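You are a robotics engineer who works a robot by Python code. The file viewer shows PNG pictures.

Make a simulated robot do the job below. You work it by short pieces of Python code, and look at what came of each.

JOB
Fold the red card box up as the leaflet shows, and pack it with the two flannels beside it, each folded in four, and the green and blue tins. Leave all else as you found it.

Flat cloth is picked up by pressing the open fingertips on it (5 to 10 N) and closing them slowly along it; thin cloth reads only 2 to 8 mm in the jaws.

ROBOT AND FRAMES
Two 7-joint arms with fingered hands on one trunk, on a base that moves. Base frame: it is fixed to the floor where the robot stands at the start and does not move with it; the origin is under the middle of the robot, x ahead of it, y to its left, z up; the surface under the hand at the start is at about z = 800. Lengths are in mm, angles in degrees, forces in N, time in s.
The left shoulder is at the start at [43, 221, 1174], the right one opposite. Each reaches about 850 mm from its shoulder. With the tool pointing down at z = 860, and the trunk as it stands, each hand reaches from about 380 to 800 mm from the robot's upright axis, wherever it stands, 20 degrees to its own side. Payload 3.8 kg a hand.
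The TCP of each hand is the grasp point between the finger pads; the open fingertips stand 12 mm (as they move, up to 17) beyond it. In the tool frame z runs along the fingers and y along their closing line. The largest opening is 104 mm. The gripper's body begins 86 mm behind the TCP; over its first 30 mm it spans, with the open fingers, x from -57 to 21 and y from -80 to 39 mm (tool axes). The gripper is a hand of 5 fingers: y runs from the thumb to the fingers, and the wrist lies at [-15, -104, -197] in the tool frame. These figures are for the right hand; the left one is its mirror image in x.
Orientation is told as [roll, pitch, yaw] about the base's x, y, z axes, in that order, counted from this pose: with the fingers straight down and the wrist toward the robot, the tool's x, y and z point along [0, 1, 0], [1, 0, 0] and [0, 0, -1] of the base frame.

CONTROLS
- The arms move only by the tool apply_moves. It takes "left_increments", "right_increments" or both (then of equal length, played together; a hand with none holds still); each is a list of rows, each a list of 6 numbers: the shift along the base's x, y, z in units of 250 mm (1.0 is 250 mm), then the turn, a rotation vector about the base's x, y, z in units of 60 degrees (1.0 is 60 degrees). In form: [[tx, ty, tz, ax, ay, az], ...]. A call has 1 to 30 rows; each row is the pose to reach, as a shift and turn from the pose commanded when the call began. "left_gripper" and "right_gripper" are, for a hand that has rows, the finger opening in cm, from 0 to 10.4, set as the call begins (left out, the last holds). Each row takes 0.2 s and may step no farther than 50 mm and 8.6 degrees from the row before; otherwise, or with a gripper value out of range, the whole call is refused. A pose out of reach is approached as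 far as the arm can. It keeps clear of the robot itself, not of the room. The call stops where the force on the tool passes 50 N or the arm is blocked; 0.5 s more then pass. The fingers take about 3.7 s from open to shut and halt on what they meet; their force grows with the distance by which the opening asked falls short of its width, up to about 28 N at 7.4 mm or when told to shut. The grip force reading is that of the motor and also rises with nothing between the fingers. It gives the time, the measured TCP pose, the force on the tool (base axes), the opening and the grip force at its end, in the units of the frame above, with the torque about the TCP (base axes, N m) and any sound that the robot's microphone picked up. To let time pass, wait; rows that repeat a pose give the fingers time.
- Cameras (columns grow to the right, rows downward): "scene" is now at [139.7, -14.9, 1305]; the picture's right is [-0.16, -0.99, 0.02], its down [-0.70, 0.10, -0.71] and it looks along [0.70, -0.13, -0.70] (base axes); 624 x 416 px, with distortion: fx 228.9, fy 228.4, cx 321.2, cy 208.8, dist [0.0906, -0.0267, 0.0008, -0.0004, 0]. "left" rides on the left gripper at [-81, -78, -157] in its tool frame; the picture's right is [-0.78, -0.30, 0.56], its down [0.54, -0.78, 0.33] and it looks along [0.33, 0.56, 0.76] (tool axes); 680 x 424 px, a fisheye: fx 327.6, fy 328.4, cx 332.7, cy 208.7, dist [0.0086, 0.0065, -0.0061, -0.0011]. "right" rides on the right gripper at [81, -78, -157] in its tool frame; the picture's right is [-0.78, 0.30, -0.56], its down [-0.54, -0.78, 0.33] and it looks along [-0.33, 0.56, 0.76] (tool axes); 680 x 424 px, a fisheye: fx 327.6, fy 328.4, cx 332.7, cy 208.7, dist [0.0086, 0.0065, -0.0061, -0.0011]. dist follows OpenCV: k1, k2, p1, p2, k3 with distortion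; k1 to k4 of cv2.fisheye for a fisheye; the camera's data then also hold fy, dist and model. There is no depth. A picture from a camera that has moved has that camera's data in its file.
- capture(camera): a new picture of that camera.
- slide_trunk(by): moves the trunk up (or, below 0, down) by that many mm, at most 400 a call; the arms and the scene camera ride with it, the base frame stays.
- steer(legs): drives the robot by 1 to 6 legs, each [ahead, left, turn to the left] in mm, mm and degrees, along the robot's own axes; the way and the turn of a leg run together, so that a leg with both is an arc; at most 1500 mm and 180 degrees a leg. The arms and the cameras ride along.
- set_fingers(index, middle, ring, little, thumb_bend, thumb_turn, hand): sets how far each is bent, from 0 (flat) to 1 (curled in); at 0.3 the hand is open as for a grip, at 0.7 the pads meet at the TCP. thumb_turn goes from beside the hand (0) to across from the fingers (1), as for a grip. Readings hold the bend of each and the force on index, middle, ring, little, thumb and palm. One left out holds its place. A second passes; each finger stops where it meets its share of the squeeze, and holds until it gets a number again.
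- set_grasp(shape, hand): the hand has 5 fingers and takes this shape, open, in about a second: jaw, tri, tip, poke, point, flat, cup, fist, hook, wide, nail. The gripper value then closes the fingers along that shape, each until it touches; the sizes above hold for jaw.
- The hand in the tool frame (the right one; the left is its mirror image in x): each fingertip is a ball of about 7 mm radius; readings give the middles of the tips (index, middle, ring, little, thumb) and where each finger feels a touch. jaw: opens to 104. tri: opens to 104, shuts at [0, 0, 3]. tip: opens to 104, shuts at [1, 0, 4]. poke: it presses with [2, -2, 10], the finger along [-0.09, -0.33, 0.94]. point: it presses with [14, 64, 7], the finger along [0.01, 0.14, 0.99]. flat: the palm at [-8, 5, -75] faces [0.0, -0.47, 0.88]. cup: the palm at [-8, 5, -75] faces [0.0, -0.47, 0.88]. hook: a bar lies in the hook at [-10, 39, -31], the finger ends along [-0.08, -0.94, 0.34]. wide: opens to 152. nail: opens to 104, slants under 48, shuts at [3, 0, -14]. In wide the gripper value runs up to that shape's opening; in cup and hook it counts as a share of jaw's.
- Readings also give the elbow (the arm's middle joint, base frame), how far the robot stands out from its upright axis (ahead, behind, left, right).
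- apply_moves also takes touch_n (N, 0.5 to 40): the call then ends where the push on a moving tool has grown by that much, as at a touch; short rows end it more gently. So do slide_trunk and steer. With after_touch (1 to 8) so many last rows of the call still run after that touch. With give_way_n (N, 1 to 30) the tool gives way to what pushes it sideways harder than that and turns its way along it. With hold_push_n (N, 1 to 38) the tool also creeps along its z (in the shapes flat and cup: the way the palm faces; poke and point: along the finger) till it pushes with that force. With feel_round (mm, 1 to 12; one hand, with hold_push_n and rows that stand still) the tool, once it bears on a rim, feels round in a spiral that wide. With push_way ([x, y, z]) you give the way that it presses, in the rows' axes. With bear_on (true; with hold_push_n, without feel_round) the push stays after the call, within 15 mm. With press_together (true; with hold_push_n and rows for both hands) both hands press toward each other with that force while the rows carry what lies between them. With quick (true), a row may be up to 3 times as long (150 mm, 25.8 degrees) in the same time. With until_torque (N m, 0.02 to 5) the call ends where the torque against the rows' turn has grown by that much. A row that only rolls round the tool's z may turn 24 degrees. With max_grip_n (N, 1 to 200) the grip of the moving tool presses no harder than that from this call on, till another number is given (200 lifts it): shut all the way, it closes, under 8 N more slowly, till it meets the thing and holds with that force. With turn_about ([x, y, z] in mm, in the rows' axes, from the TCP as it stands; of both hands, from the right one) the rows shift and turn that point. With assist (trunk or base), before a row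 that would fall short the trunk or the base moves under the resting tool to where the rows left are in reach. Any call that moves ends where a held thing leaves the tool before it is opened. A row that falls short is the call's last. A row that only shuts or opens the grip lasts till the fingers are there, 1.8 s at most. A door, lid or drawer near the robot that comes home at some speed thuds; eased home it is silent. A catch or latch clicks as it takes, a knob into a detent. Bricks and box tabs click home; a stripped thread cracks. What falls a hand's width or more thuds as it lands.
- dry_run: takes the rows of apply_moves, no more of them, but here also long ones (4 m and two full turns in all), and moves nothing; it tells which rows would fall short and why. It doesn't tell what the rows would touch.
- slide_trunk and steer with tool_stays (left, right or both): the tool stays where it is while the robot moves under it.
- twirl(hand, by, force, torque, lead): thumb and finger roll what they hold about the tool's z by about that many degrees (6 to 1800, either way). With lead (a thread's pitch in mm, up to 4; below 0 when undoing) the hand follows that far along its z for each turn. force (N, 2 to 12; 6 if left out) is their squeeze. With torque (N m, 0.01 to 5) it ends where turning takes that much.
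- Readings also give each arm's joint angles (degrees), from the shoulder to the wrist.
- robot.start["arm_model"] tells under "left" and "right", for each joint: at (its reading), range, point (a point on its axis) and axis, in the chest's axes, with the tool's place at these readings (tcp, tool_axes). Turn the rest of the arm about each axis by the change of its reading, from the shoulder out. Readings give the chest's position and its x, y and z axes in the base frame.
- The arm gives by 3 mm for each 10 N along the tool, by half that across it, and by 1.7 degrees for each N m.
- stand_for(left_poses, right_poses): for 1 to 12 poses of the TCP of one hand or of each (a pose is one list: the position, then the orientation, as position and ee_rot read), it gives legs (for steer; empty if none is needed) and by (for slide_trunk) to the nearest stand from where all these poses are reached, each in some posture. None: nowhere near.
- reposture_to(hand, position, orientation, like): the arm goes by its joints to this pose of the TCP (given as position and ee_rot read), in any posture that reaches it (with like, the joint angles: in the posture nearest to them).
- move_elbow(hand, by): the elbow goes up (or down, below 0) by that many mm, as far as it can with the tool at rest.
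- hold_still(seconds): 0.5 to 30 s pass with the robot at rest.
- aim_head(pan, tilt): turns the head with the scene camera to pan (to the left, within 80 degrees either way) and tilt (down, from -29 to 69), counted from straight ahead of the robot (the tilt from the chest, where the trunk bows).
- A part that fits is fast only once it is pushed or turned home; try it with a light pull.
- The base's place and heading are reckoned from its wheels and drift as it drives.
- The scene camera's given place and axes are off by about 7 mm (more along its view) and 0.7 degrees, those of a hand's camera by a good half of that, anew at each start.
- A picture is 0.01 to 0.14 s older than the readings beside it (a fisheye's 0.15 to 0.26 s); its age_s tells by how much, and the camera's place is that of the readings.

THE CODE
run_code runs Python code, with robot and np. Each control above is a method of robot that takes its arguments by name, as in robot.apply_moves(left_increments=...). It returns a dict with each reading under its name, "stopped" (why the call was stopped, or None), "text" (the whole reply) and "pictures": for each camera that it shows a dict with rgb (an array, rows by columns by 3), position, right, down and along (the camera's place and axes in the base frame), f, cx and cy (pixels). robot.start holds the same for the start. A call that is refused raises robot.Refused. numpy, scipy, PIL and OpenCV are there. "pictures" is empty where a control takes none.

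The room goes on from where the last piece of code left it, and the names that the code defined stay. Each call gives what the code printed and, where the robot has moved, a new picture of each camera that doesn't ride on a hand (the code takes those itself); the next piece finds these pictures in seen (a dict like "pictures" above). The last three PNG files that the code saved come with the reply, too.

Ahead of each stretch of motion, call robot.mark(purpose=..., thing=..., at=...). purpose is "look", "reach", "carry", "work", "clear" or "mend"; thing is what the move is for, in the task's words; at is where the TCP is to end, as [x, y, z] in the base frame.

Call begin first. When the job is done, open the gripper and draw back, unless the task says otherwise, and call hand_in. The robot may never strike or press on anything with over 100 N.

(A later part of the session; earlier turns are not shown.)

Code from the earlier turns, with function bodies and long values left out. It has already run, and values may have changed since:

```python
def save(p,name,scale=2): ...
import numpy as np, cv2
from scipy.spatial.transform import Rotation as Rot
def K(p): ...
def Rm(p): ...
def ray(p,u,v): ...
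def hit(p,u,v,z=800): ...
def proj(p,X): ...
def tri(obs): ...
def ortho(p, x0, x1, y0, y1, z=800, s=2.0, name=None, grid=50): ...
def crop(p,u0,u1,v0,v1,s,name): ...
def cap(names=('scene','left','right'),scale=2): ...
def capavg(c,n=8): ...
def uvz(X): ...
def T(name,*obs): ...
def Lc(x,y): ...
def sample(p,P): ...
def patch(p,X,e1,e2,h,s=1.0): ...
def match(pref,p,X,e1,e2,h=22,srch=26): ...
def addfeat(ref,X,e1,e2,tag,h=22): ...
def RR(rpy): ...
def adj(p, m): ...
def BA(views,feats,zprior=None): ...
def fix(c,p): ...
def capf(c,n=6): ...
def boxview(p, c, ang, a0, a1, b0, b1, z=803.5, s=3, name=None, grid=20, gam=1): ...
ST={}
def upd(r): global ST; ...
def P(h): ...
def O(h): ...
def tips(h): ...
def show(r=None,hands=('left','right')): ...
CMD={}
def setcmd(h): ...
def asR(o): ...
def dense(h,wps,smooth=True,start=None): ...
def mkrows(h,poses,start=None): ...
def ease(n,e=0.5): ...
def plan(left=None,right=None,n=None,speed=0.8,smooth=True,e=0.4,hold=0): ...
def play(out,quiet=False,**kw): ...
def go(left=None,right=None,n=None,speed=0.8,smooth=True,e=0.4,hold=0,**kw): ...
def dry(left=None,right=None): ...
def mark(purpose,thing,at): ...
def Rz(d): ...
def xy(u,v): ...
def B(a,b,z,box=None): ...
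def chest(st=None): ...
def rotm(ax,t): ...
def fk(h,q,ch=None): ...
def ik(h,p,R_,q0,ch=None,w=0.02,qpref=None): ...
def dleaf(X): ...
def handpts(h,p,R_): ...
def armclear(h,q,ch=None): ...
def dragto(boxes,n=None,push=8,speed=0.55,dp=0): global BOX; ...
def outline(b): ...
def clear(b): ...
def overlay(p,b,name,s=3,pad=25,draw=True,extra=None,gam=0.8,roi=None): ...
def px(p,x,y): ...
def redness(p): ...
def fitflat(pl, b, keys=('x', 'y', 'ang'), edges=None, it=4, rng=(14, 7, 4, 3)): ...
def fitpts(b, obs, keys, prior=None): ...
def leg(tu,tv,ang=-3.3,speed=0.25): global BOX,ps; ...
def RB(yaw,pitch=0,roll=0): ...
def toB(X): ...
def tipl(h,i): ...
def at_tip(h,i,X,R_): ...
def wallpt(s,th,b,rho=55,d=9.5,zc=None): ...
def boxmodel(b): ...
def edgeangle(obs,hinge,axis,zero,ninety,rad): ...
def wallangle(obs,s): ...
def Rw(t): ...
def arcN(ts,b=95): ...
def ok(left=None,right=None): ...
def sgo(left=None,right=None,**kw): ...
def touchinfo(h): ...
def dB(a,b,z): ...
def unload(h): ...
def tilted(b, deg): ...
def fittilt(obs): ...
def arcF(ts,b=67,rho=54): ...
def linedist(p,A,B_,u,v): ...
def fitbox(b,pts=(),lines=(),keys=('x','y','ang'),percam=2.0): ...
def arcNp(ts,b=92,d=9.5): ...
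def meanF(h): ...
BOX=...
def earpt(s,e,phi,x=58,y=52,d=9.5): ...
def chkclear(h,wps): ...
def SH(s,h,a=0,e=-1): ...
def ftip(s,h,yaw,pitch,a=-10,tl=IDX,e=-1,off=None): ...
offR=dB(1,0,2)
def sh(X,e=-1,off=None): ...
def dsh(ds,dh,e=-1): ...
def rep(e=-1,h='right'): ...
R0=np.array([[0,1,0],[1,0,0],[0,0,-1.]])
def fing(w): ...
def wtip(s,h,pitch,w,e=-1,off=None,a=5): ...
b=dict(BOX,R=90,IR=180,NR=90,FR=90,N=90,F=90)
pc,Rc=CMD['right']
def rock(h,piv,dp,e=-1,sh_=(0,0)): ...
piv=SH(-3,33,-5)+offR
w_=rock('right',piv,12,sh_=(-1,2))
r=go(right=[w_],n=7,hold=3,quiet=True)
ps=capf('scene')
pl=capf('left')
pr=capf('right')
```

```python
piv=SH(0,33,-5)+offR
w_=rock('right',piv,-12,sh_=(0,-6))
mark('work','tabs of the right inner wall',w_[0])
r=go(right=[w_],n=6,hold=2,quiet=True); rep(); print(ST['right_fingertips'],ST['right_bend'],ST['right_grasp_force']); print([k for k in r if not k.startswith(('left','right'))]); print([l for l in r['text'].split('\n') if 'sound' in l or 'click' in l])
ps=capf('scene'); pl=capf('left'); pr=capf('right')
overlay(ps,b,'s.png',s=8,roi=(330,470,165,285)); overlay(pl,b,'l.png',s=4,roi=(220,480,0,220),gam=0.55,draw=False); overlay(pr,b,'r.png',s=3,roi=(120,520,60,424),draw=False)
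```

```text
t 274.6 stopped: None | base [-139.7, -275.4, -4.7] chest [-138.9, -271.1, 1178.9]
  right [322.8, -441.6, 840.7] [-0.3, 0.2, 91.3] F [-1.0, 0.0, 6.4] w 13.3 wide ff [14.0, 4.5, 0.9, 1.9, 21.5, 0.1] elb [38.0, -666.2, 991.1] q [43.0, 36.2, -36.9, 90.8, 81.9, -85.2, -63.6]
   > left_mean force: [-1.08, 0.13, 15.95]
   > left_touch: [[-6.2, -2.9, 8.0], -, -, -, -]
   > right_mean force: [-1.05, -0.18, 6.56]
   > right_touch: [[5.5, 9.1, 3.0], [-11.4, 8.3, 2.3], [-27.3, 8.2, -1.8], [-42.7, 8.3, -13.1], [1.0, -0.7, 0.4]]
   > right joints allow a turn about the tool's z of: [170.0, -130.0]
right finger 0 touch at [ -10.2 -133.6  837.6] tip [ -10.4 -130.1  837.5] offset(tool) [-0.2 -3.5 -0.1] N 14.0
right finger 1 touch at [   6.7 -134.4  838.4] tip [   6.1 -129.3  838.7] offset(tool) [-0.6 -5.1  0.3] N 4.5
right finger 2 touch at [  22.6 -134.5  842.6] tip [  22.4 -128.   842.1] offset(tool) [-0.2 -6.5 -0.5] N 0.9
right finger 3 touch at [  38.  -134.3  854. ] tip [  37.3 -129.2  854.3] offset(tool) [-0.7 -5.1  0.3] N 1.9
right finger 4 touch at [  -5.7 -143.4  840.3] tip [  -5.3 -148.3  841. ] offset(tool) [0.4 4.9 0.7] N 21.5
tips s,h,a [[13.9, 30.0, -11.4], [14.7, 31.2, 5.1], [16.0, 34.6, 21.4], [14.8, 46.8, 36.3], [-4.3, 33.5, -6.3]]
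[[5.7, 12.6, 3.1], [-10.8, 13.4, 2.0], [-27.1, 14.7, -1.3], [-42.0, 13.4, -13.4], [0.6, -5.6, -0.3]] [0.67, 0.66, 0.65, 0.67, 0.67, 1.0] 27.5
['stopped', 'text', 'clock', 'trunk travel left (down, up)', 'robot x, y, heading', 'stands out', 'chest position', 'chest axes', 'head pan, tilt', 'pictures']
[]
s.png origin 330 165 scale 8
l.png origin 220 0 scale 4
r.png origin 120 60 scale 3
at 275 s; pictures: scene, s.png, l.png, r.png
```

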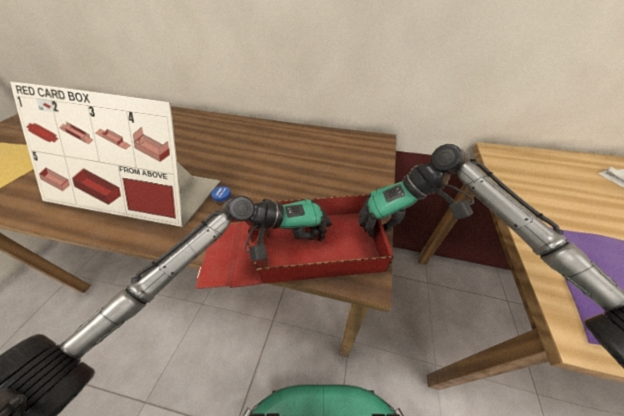

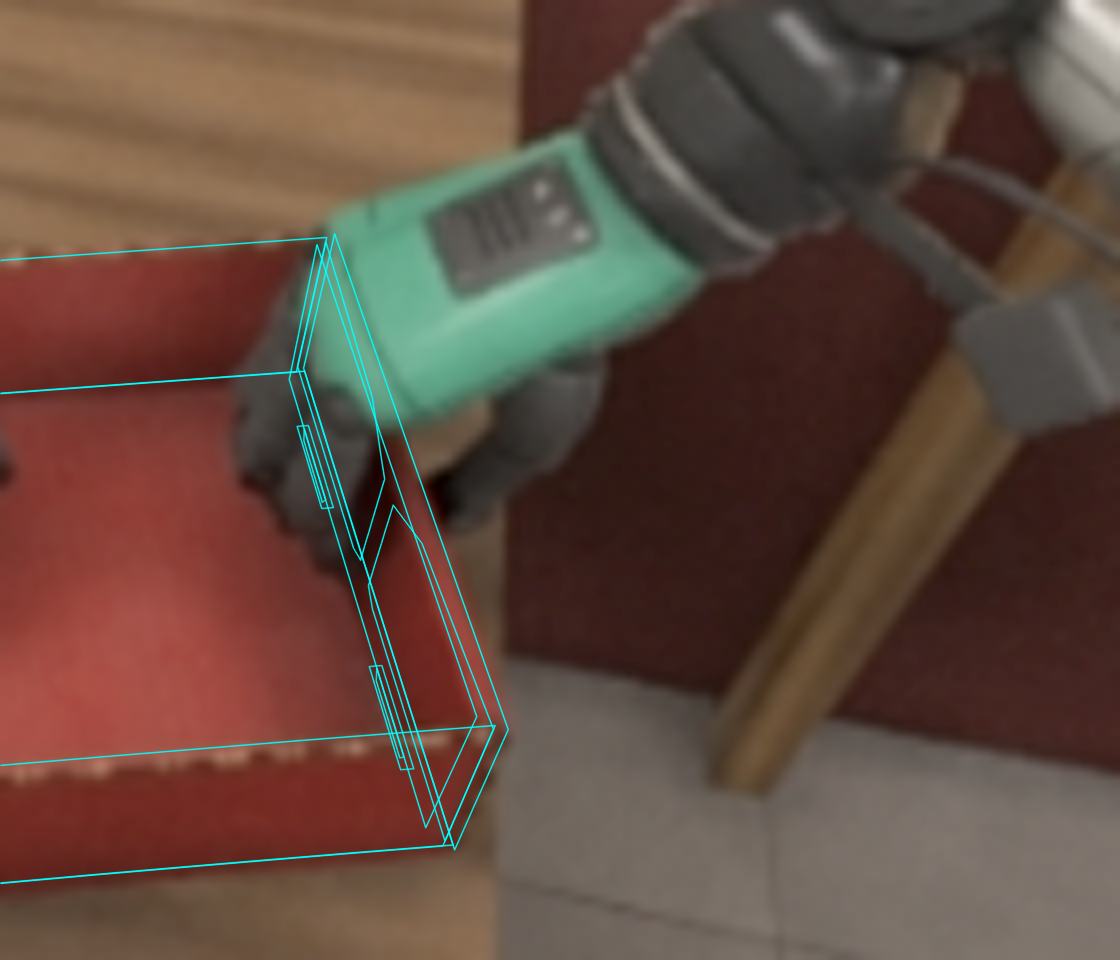

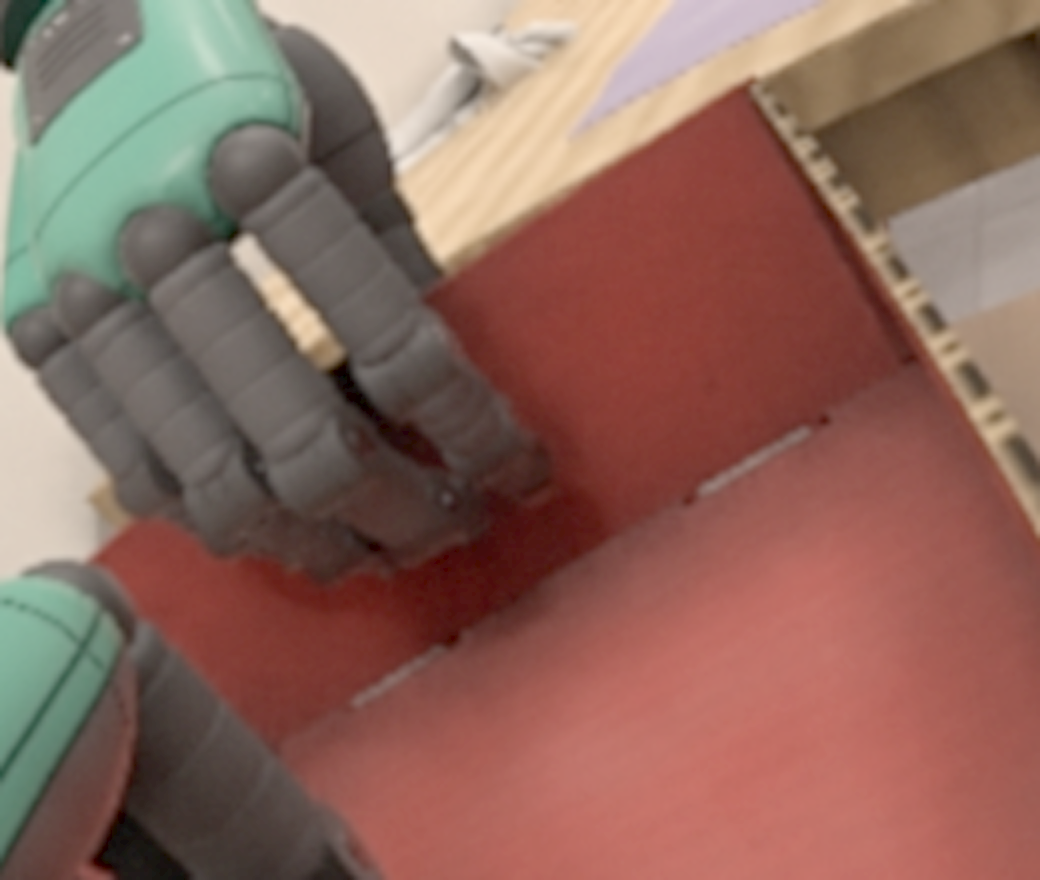

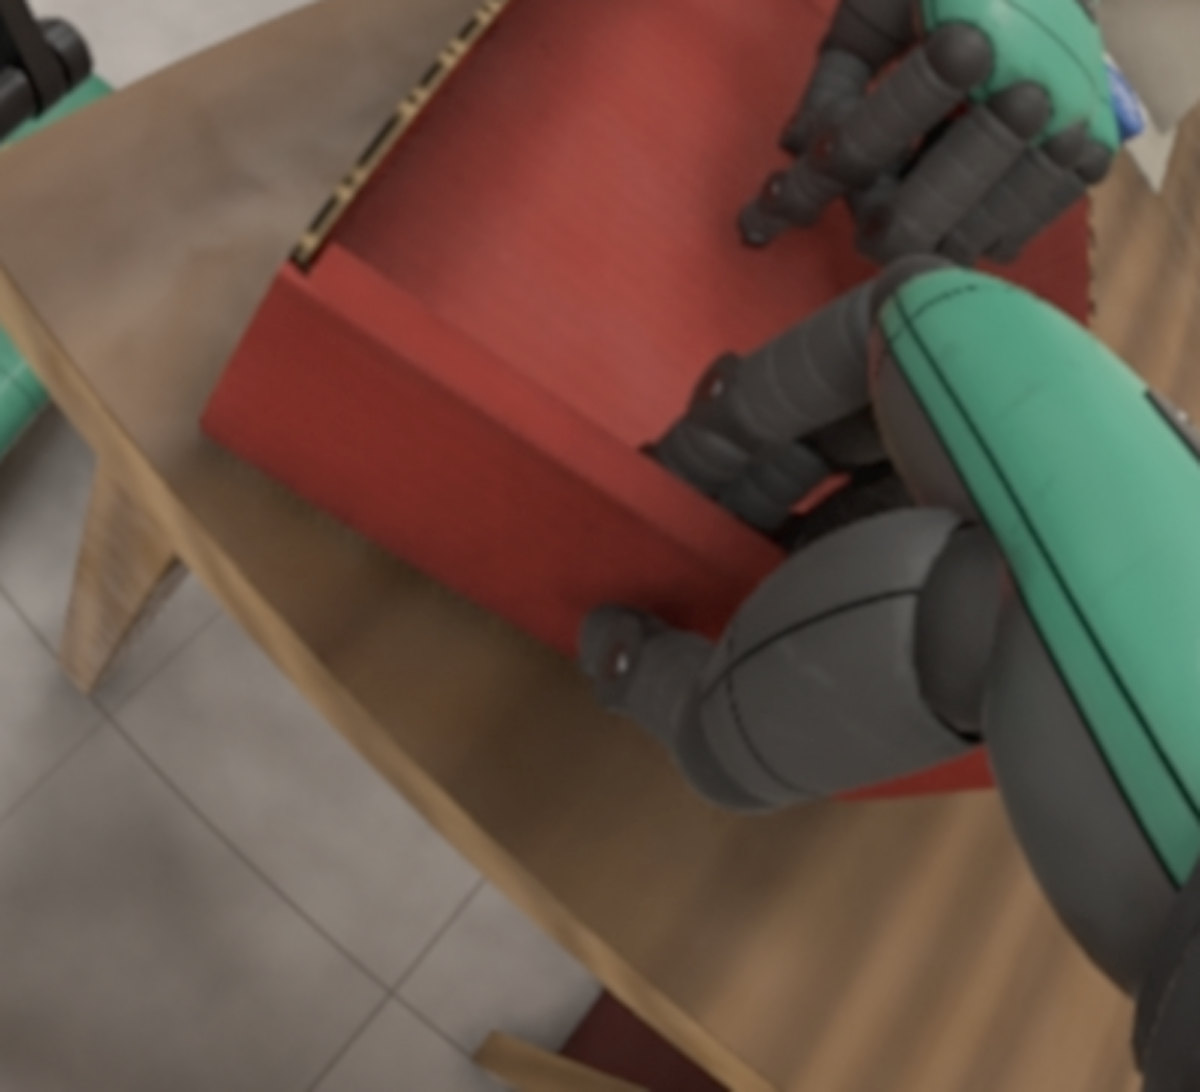

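```python
pl=capf('left',16); pr=capf('right',12)
overlay(pl,b,'l.png',s=10,roi=(380,470,70,140),gam=0.55,draw=False)
overlay(pl,b,'l2.png',s=10,roi=(280,370,135,205),gam=0.55,draw=False)
overlay(pr,b,'r.png',s=8,roi=(170,300,110,220),draw=False)
print(r['text'])
```

```text
l.png origin 380 70 scale 10
l2.png origin 280 135 scale 10
r.png origin 170 110 scale 8
clock: 274.6
left_position: [335.1, -300.2, 815.0]
left_ee_rot: [0.3, -22.5, -78.6]
left_contact_force: [-1.0, 0.4, 16.4]
left_mean force: [-1.08, 0.13, 15.95]
left_still pressing with: 15
left_moment: [-0.04, 0.1, 0.01]
left_grip_width: 0.0
left_grasp_force: 0.0
left_shape: poke
left_bend: [0.74, 0.93, 0.95, 0.96, 1.0, 1.0]
left_finger forces: [16.6, 0.0, 0.1, 0.1, 0.1, 0.0]
left_fingertips: [[-3.4, -7.0, 0.3], [9.1, -4.4, -46.4], [24.6, -6.9, -55.8], [36.7, -7.9, -61.9], [-6.5, -4.0, -41.7]]
left_touch: [[-6.2, -2.9, 8.0], -, -, -, -]
left_joint angles: [29.9, 31.2, -38.4, 96.4, 81.0, -51.3, -51.5]
left_elbow: [55.1, 71.0, 945.9]
right_position: [322.8, -441.6, 840.7]
right_ee_rot: [-0.3, 0.2, 91.3]
right_contact_force: [-1.0, 0.0, 6.4]
right_mean force: [-1.05, -0.18, 6.56]
right_moment: [0.11, 0.03, 0.09]
right_grip_width: 13.3
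right_grasp_force: 27.5
right_shape: wide
right_bend: [0.67, 0.66, 0.65, 0.67, 0.67, 1.0]
right_finger forces: [14.0, 4.5, 0.9, 1.9, 21.5, 0.1]
right_fingertips: [[5.7, 12.6, 3.1], [-10.8, 13.4, 2.0], [-27.1, 14.7, -1.3], [-42.0, 13.4, -13.4], [0.6, -5.6, -0.3]]
right_touch: [[5.5, 9.1, 3.0], [-11.4, 8.3, 2.3], [-27.3, 8.2, -1.8], [-42.7, 8.3, -13.1], [1.0, -0.7, 0.4]]
right_joint angles: [43.0, 36.2, -36.9, 90.8, 81.9, -85.2, -63.6]
right_elbow: [38.0, -666.2, 991.1]
right joints allow a turn about the tool's z of: [170.0, -130.0]
trunk travel left (down, up): [-251.0, 206.0]
robot x, y, heading: [-139.7, -275.4, -4.7]
stands out: [550.0, 370.0, 430.0, 460.0]
chest position: [-138.9, -271.1, 1178.9]
chest axes: [[0.9908, -0.0784, -0.11], [0.0789, 0.9969, 0.0], [0.1096, -0.0087, 0.9939]]
head pan, tilt: [0.0, 42.0]
at 275 s; pictures: l.png, l2.png, r.png
```

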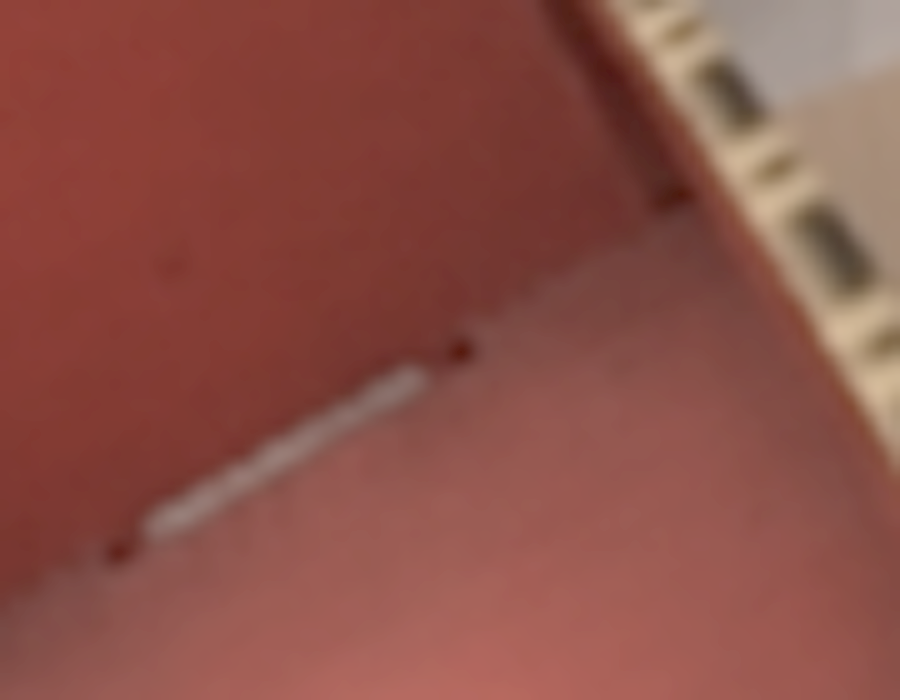

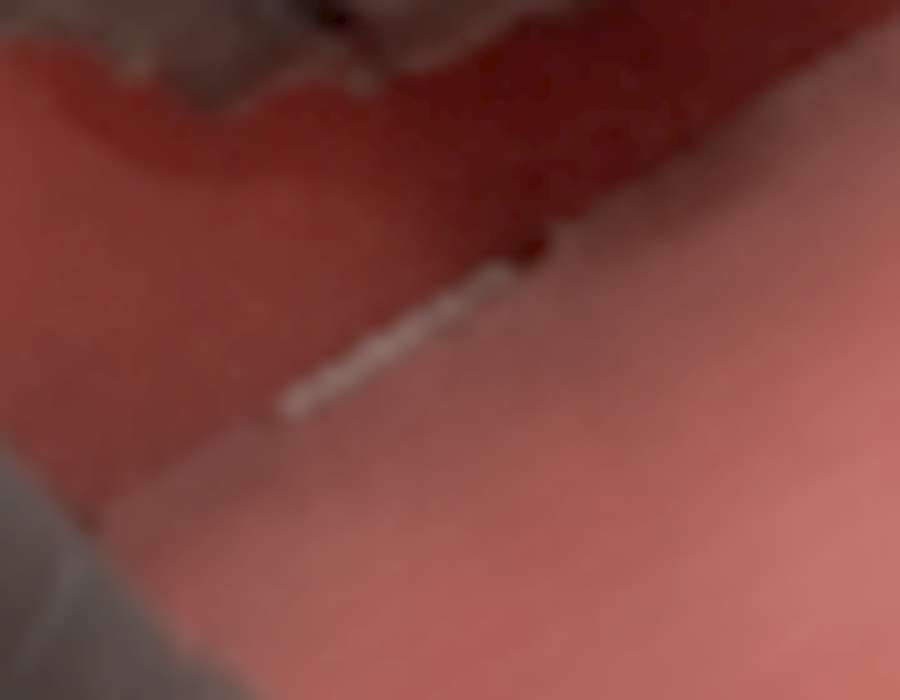

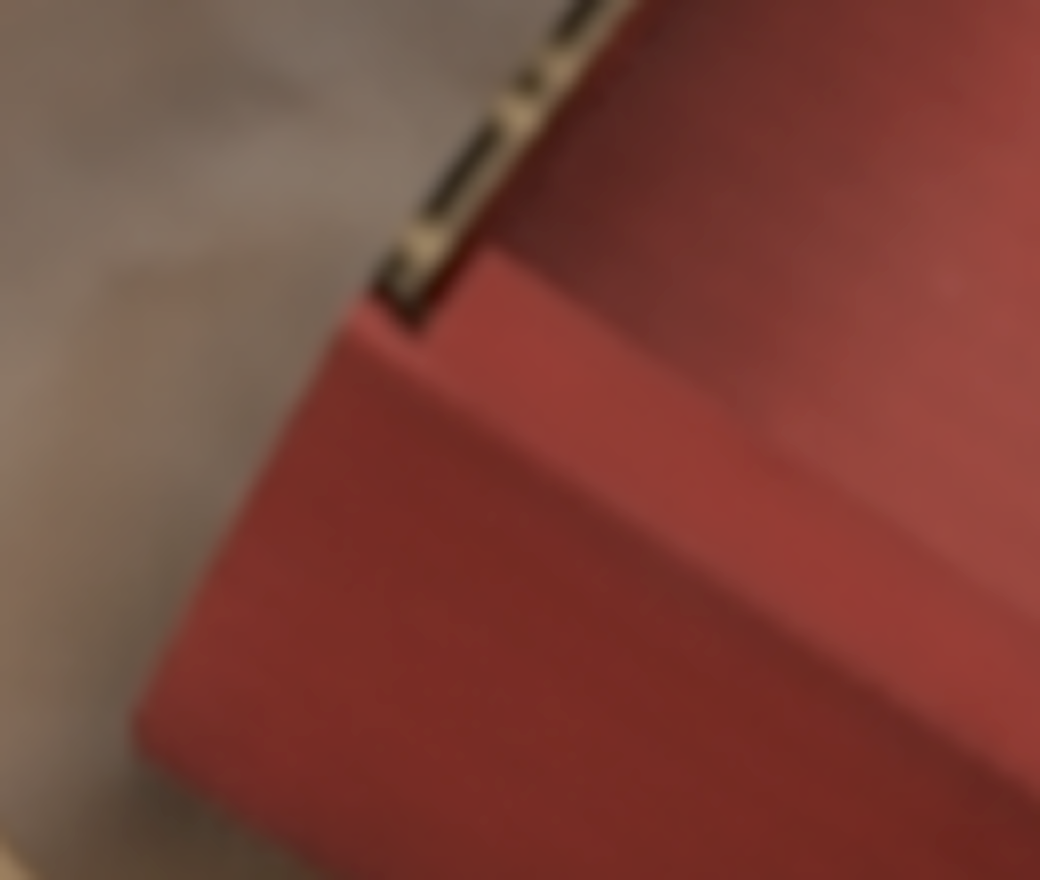

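```python
piv=SH(2,30,-5)+offR
w_=rock('right',piv,-7,sh_=(0,-11))
mark('work','tabs of the right inner wall',w_[0])
r=go(right=[w_],n=6,hold=2,quiet=True); rep(); print(ST['right_fingertips'],ST['right_bend'],ST['right_grasp_force'],ST['right_moment']); print([l for l in r['text'].split('\n') if 'sound' in l or 'click' in l])
pl=capf('left',10); pr=capf('right',8)
overlay(pl,b,'l.png',s=5,roi=(270,470,50,205),gam=0.55,draw=False)
overlay(pr,b,'r.png',s=4,roi=(150,420,90,330),draw=False)
```

```text
t 276.7 stopped: None | base [-139.7, -275.5, -4.7] chest [-140.5, -271.1, 1178.6]
  right [323.6, -440.1, 839.0] [-0.7, 6.8, 91.3] F [-3.0, -0.9, 25.5] w 13.5 wide ff [17.0, 5.6, 3.3, 0.7, 27.7, 0.1] elb [48.1, -661.0, 994.8] q [45.6, 35.2, -40.4, 91.9, 76.2, -86.8, -59.8]
   > left_mean force: [0.95, 0.35, 14.42]
   > left_touch: [[-5.5, -4.5, 9.1], -, -, -, -]
   > right_mean force: [-2.91, -1.45, 25.59]
   > right_touch: [[7.5, 7.9, 3.1], [-10.8, 7.9, 2.7], [-27.4, 7.4, 0.1], [-42.5, 7.0, -11.6], [2.2, -1.8, 0.1]]
   > right joints allow a turn about the tool's z of: [170.0, -130.0]
   > heard: click, click
right finger 0 touch at [ -11.3 -133.8  834.9] tip [ -12.3 -130.2  834.7] offset(tool) [-1.  -3.6  0.2] N 17.0
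right finger 1 touch at [   7.  -133.7  835.5] tip [   7.1 -128.4  835.8] offset(tool) [ 0.1 -5.2  0.9] N 5.6
right finger 2 touch at [  23.6 -133.8  838.4] tip [  22.9 -128.6  837. ] offset(tool) [-0.7 -5.4 -0.7] N 3.3
right finger 3 touch at [  38.5 -132.8  850.2] tip [  37.8 -127.8  851. ] offset(tool) [-0.7 -4.9  1.4] N 0.7
right finger 4 touch at [  -6.  -143.   839.1] tip [  -5.9 -146.7  840.1] offset(tool) [0.1 3.8 0.6] N 27.7
tips s,h,a [[13.8, 27.2, -13.3], [15.6, 28.3, 6.1], [15.4, 29.5, 21.9], [16.2, 43.5, 36.8], [-2.7, 32.6, -6.9]]
[[8.5, 11.5, 2.9], [-10.9, 13.1, 1.8], [-26.7, 12.8, 0.8], [-41.8, 11.9, -13.0], [2.1, -5.6, -0.5]] [0.67, 0.67, 0.66, 0.69, 0.67, 1.0] 28.2 [0.17, 0.1, 0.12]
['heard: click, click']
l.png origin 270 50 scale 5
r.png origin 150 90 scale 4
at 277 s; pictures: scene, l.png, r.png
```

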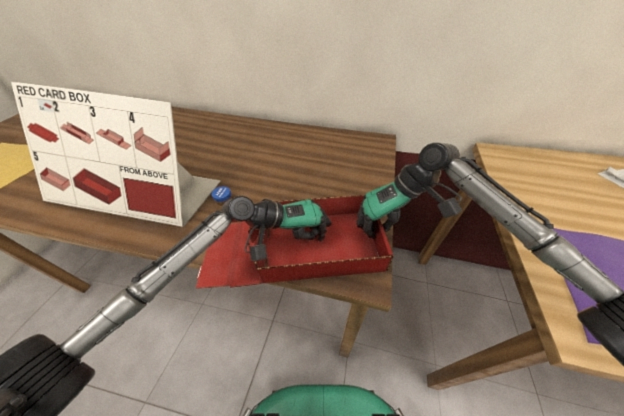

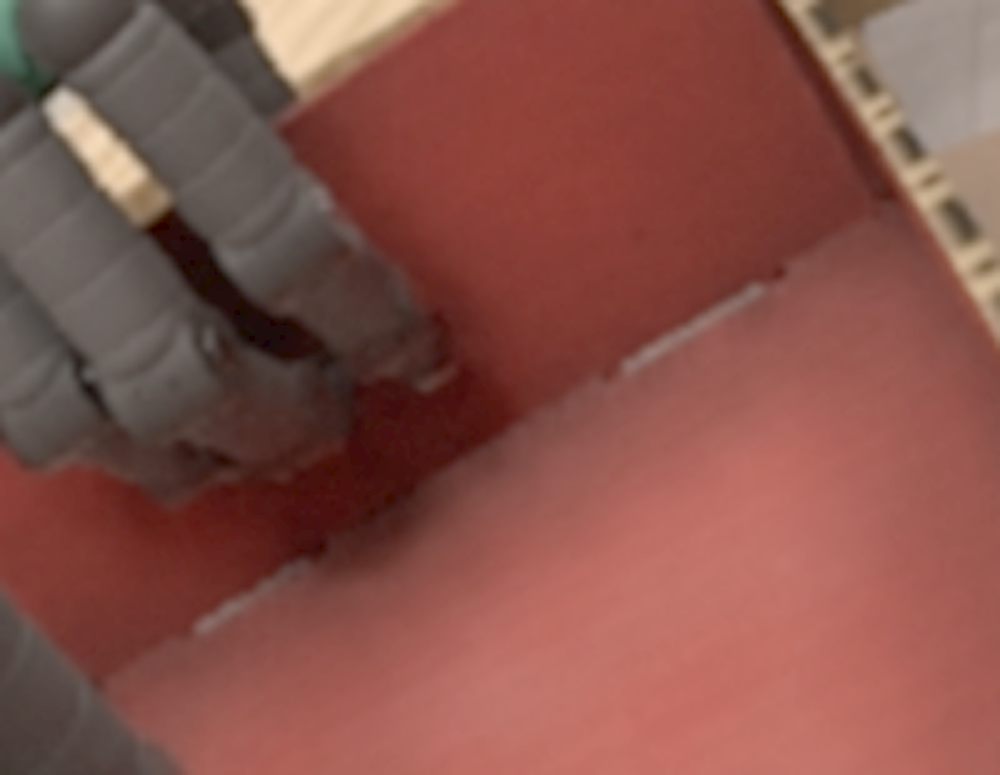

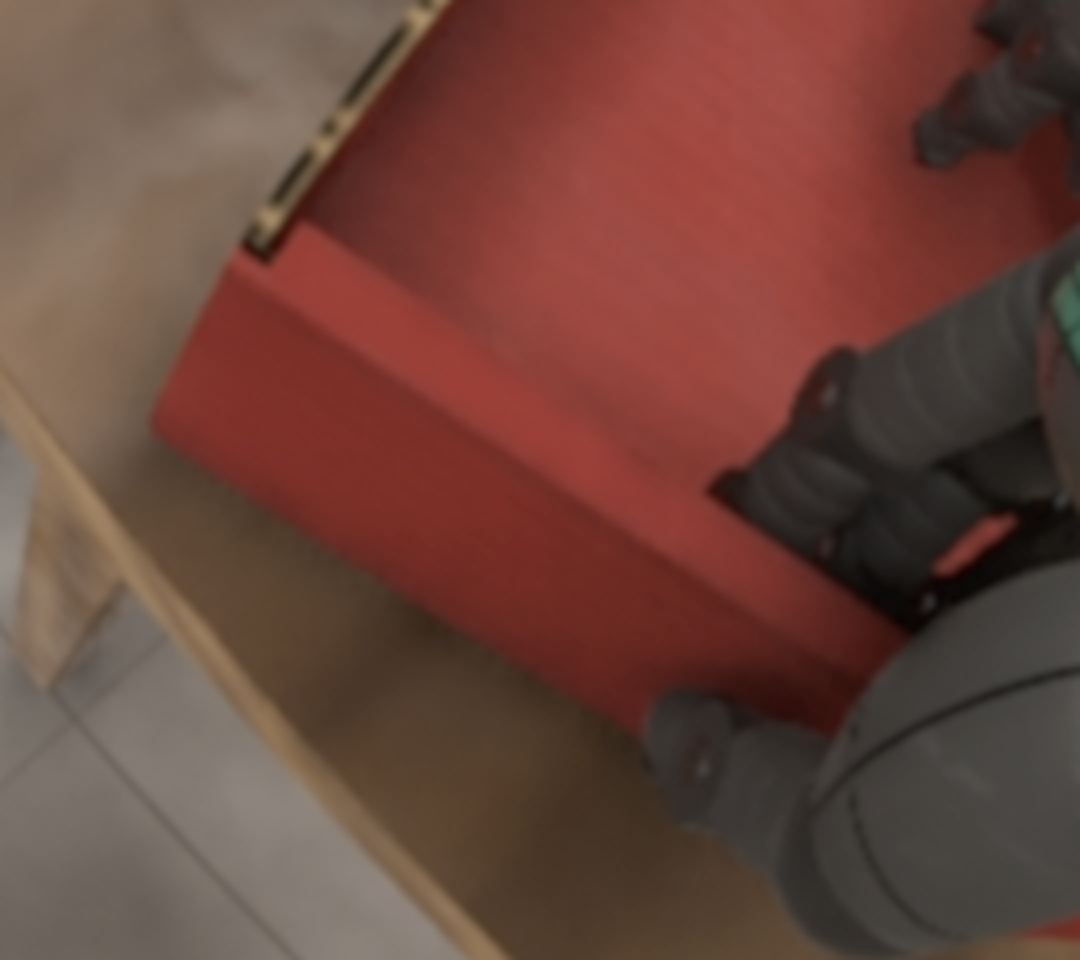

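```python
piv=SH(2,30,-5)+offR
w_=rock('right',piv,-7,sh_=(0,-3))
mark('work','tabs of the right inner wall',w_[0])
r=go(right=[w_],n=4,hold=2,quiet=True); rep(); print(ST['right_moment'])
pl=capf('left',10); pr=capf('right',8)
overlay(pl,b,'l.png',s=5,roi=(270,470,50,205),gam=0.55,draw=False)
overlay(pr,b,'r.png',s=4,roi=(150,420,90,330),draw=False)
```

```text
t 278.4 stopped: None | base [-139.7, -275.4, -4.7] chest [-141.0, -270.7, 1178.6]
  right [323.5, -437.9, 837.8] [-0.8, 13.8, 90.9] F [-3.1, 0.9, 29.4] w 13.3 wide ff [19.5, 5.6, 2.4, 0.0, 26.9, 0.0] elb [58.1, -654.0, 999.0] q [48.1, 33.8, -44.2, 92.9, 70.4, -89.1, -55.4]
   > left_mean force: [1.19, -1.23, 15.02]
   > left_touch: [[-5.4, -3.4, 7.5], -, -, -, -]
   > right_mean force: [-3.01, 0.69, 29.46]
   > right_touch: [[8.2, 7.2, 2.7], [-11.8, 6.8, 4.2], [-26.8, 5.6, -0.1], -, [1.8, -3.1, -0.4]]
   > right joints allow a turn about the tool's z of: [170.0, -130.0]
right finger 0 touch at [ -12.  -132.6  833.3] tip [ -11.8 -129.9  833.6] offset(tool) [ 0.2 -2.6  0.9] N 19.5
right finger 1 touch at [   8.  -133.5  832.3] tip [   7.6 -127.6  833.7] offset(tool) [-0.4 -5.3  2.8] N 5.6
right finger 2 touch at [  23.  -133.6  836.9] tip [  23.3 -127.3  836.2] offset(tool) [ 0.3 -6.3  0.8] N 2.4
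right finger 4 touch at [  -5.7 -141.9  838.9] tip [  -5.3 -146.8  838.6] offset(tool) [ 0.4  4.7 -1.5] N 26.9
tips s,h,a [[14.1, 26.1, -12.8], [16.4, 26.2, 6.6], [16.7, 28.7, 22.3], [19.0, 40.5, 37.2], [-2.8, 31.1, -6.3]]
[0.17, 0.05, 0.03]
l.png origin 270 50 scale 5
r.png origin 150 90 scale 4
at 278 s; pictures: scene, l.png, r.png
```

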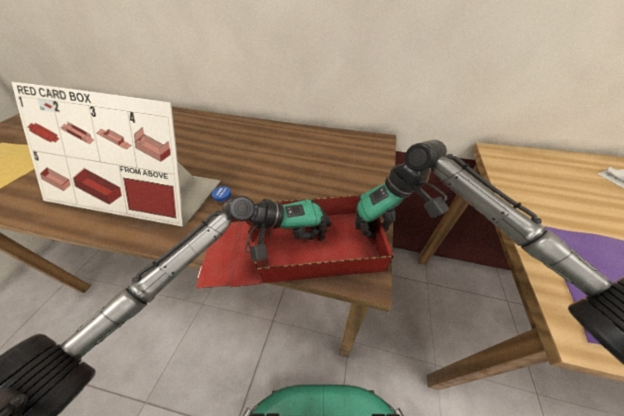

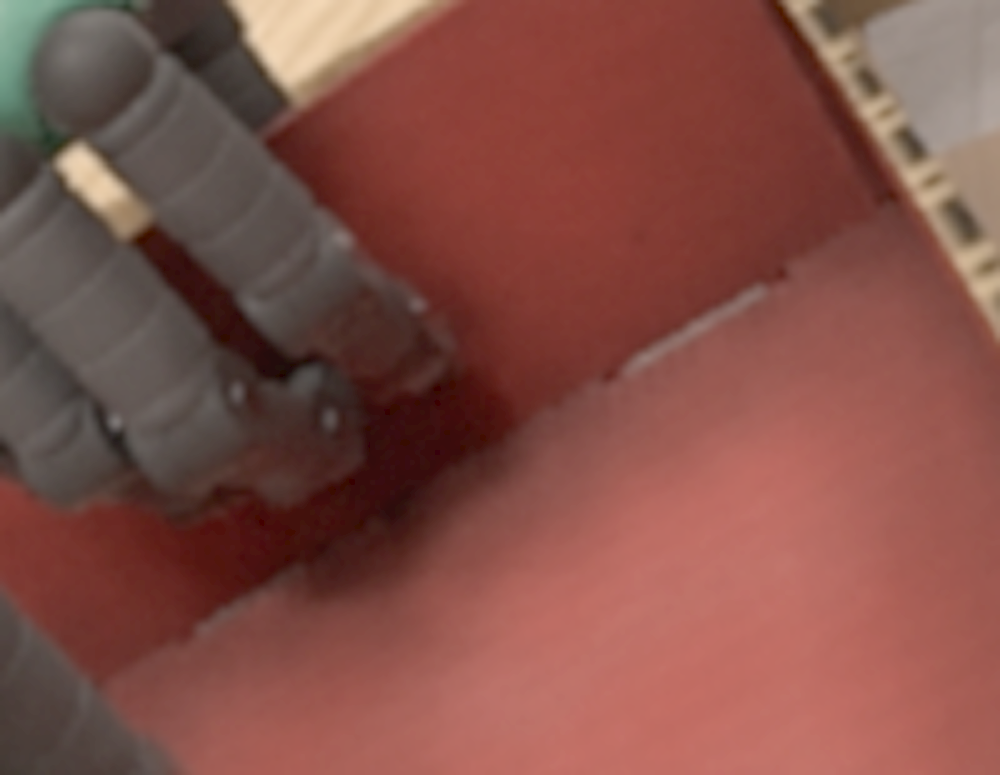

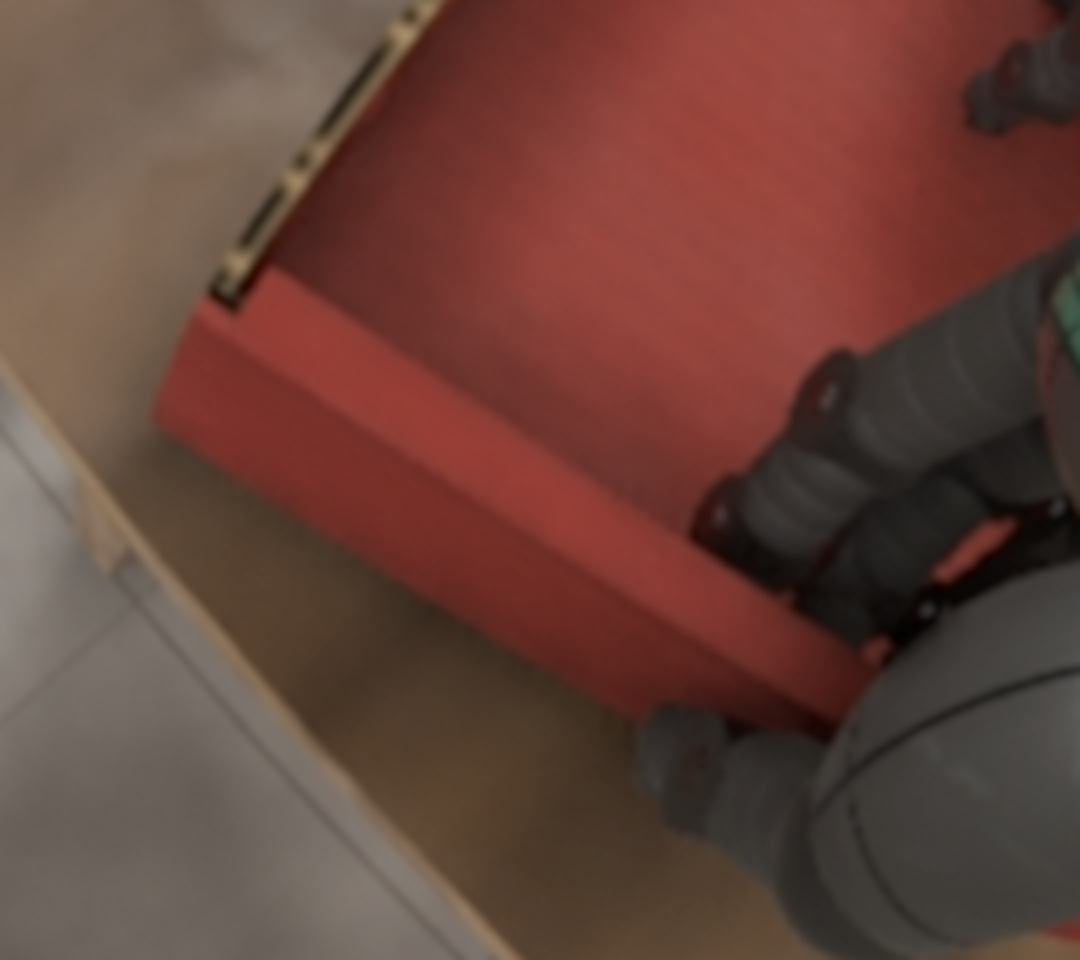

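```python
unload('right'); pc,Rc=CMD['right']
mark('clear','right end wall of the red card box',pc+dsh(0,85))
r=go(right=[(P('right')+dsh(0,0),O('right'))],n=2,hold=2,right_gripper=4.0,quiet=True); rep()
pc,Rc=CMD['right']
r=go(right=[(pc+dsh(0,45),RB(90,6)),(SH(15,125,0)+offR,RB(86,-8))],speed=0.6,quiet=True); rep()
ps=capf('scene'); pl=capf('left',10); pr=capf('right',8)
overlay(pl,b,'l.png',s=5,roi=(270,470,50,205),gam=0.55,draw=False)
overlay(pr,b,'r.png',s=2,roi=(0,680,0,424)); overlay(ps,b,'s.png',s=0,pad=40)
```

```text
t 279.8 stopped: None | base [-139.7, -275.5, -4.7] chest [-138.1, -271.7, 1178.7]
  right [322.4, -442.1, 835.0] [-0.1, 14.4, 91.0] F [0.0, 0.2, 0.1] w 40.5 wide ff [0.0, 0.0, 0.0, 0.1, 0.1, 0.1] elb [57.0, -656.1, 999.2] q [48.0, 34.1, -44.3, 93.1, 70.2, -89.7, -55.0]
   > left_mean force: [-0.66, -1.5, 14.93]
   > left_touch: [[-5.5, -5.2, 7.5], -, -, -, -]
   > right_mean force: [0.3, 0.9, 0.02]
   > right joints allow a turn about the tool's z of: [170.0, -130.0]
tips s,h,a [[25.9, 16.6, -11.8], [25.7, 17.0, 4.7], [26.3, 20.9, 21.8], [32.7, 33.7, 37.6], [-25.9, 31.8, -6.6]]
t 281.5 stopped: None | base [-139.7, -275.4, -4.7] chest [-138.2, -271.6, 1178.7]
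  right [327.1, -431.9, 930.3] [0.7, -7.1, 87.4] F [0.3, -0.1, -0.5] w 40.5 wide ff [0.0, 0.1, 0.0, 0.0, 0.1, 0.1] elb [49.1, -669.0, 1003.0] q [46.3, 36.2, -29.7, 95.0, 89.0, -89.5, -54.7]
   > left_touch: [[-6.3, -4.9, 8.9], -, -, -, -]
   > right joints allow a turn about the tool's z of: [200.0, -130.0]
tips s,h,a [[38.6, 121.9, -5.2], [37.2, 122.0, 11.2], [36.7, 125.6, 28.7], [35.6, 139.7, 44.3], [-16.8, 116.2, -2.3]]
l.png origin 270 50 scale 5
r.png origin 0 0 scale 2
s.png origin 154 153 scale 5
at 281 s; pictures: scene, l.png, r.png, s.png
```

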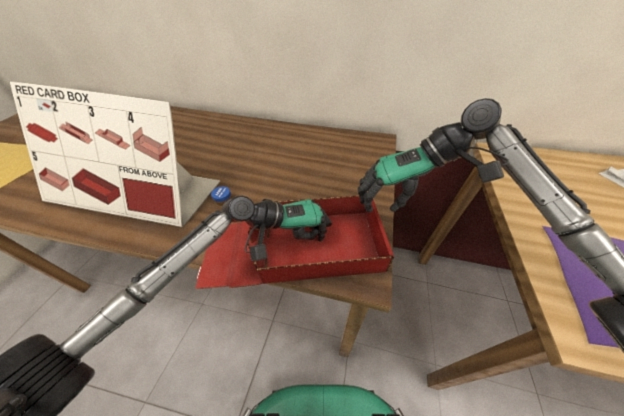

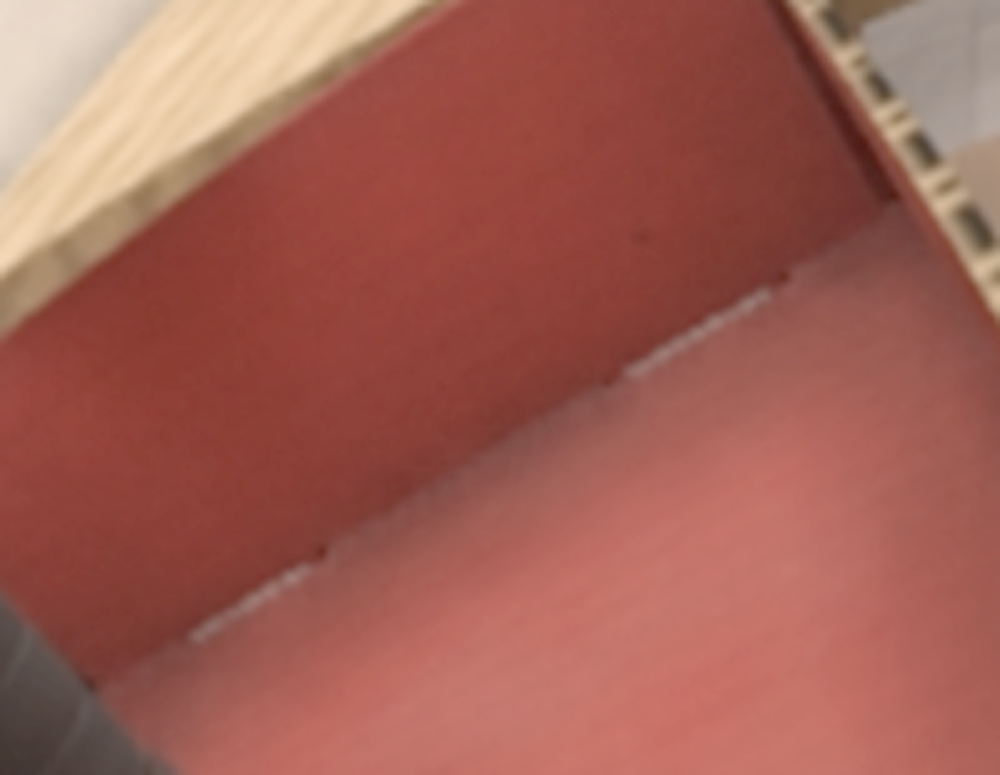

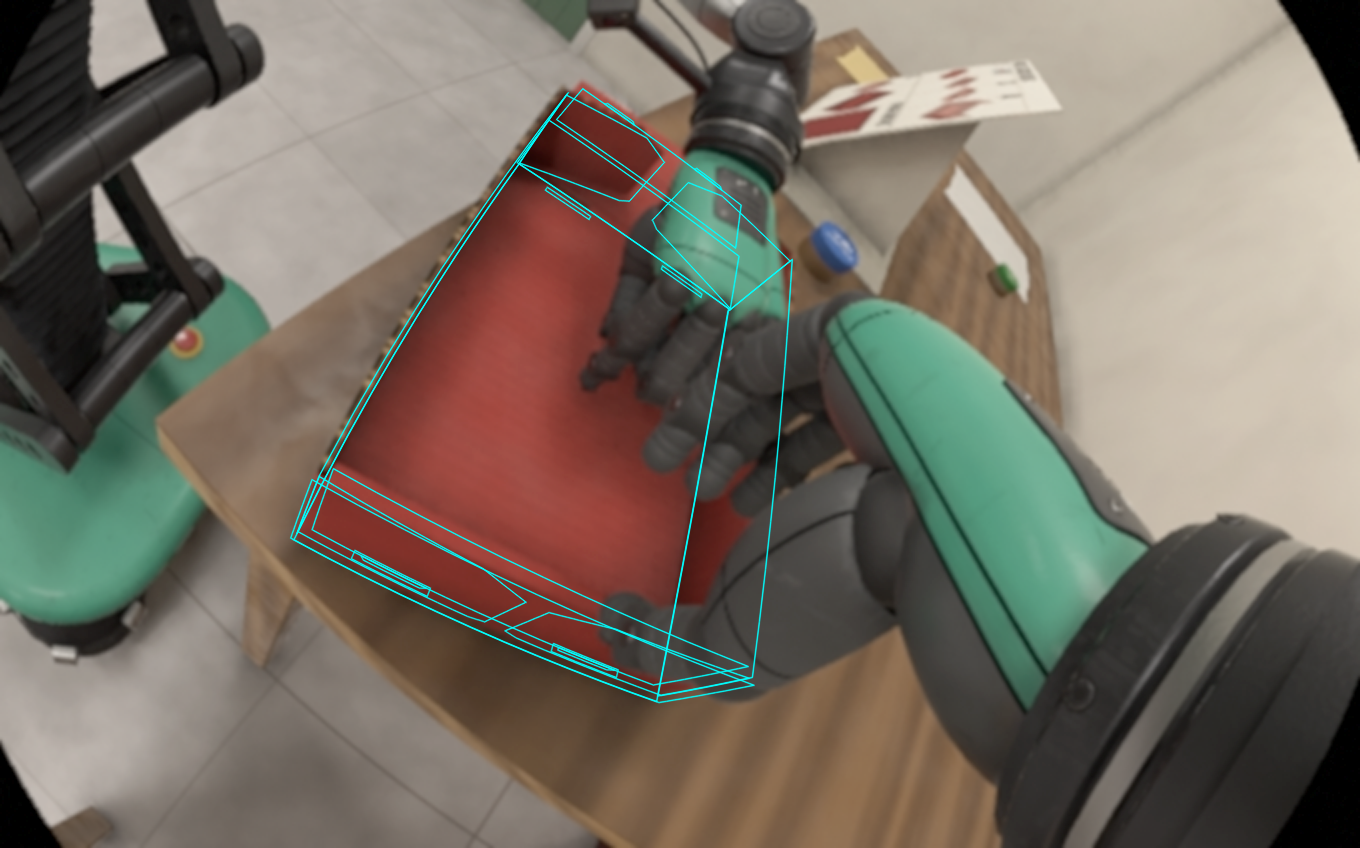

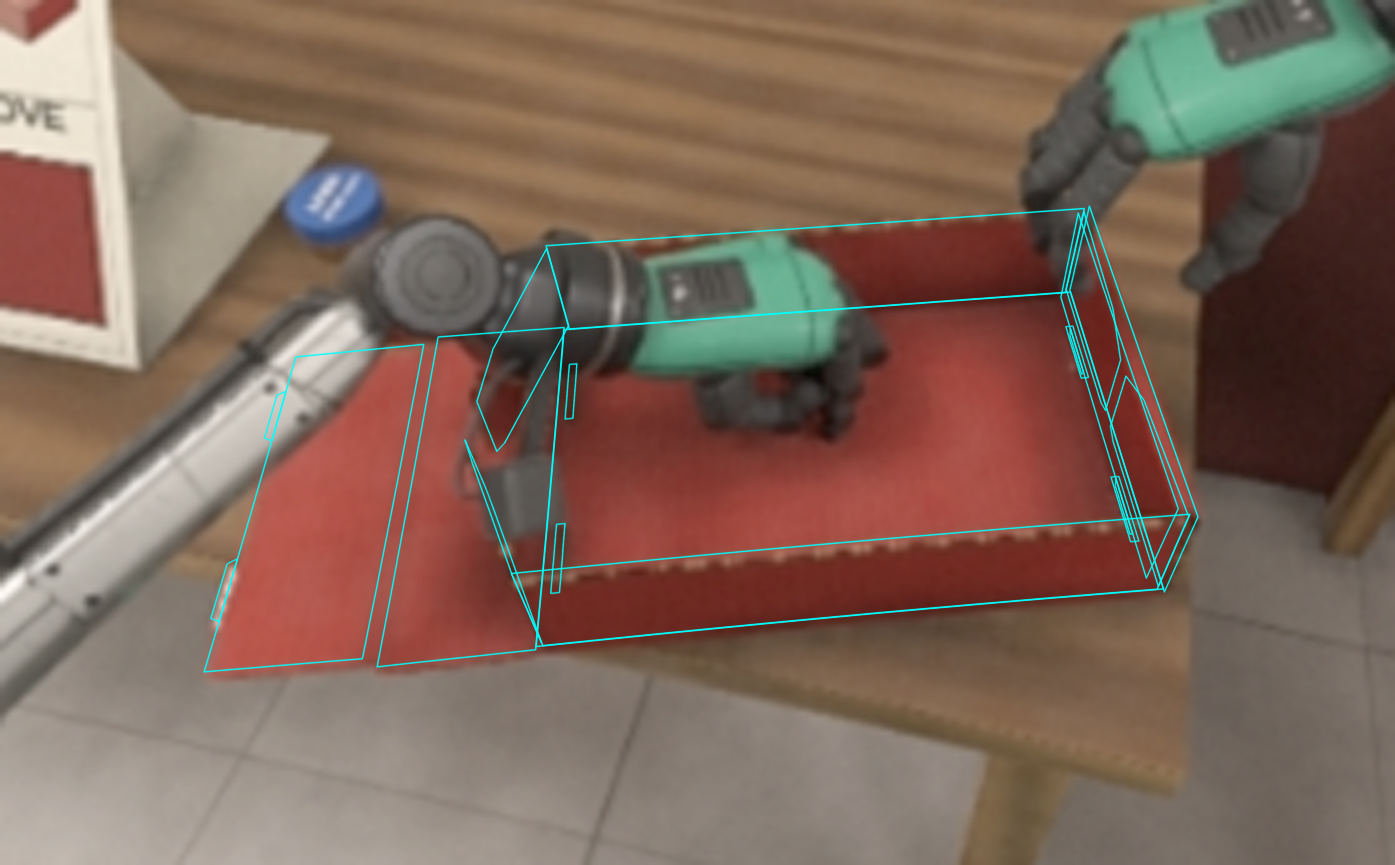

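```python
r=upd(robot.set_grasp(shape='poke',hand='right')); setcmd('right'); print(ST['right_fingertips'])
Rq=RB(90,0)
mark('work','top of the right inner wall',SH(27,40,2)+offR)
r=sgo(right=[(SH(27,62,2)+offR,Rq)],speed=0.6,quiet=True); rep()
r=go(right=[(SH(27,25,2)+offR,Rq)],n=8,touch_n=6,quiet=True); rep()
pr=capf('right',6); overlay(pr,b,'r.png',s=3,roi=(120,520,60,424),draw=False)
```

```text
[[2.2, 6.3, 4.8], [-8.9, -3.9, -45.1], [-25.9, -7.3, -50.0], [-39.3, -9.3, -56.2], [11.1, 0.2, -38.9]]
t 284.1 stopped: None | base [-139.7, -275.5, -4.7] chest [-138.1, -271.5, 1178.7]
  right [329.4, -414.9, 868.7] [-0.1, -0.4, 91.4] F [0.2, 0.0, -0.2] w 0.0 poke ff [0.0, 0.0, 0.1, 0.1, 0.0, 0.0] elb [54.9, -652.0, 993.2] q [46.1, 32.7, -36.8, 91.5, 81.0, -87.6, -59.2]
   > left_touch: [[-6.0, -4.5, 7.7], -, -, -, -]
   > right joints allow a turn about the tool's z of: [160.0, -130.0]
tips s,h,a [[28.2, 58.2, -0.1], [24.6, 108.3, 10.2], [19.9, 116.2, 25.8], [18.8, 122.9, 39.2], [24.3, 102.0, -5.0]]
t 285.6 stopped: stopped in row 5 (right hand): the force on the tool changed by as much as was asked; the commanded pose now lies on the row's line, as far along as the tool got | base [-139.7, -275.5, -4.7] chest [-138.3, -271.7, 1178.6]
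  right [329.9, -415.4, 858.9] [-0.2, -0.4, 91.3] F [0.2, 0.1, -0.2] w 0.0 poke ff [0.0, 0.1, 0.0, 0.0, 0.1, 0.0] elb [53.1, -651.0, 990.1] q [45.3, 32.6, -37.1, 90.8, 80.5, -86.7, -60.2]
   > left_touch: [[-6.3, -4.9, 7.9], -, -, -, -]
   > right joints allow a turn about the tool's z of: [140.0, -130.0]
   > stopped in row 5 (right hand): the force on the tool changed by as much as was asked; the commanded pose now lies on the row's line, as far along as the tool got
tips s,h,a [[27.7, 48.4, 0.4], [24.1, 98.5, 10.6], [19.4, 106.4, 26.1], [18.2, 113.2, 39.6], [22.8, 92.2, -3.7]]
r.png origin 120 60 scale 3
at 286 s; pictures: scene, r.png
```

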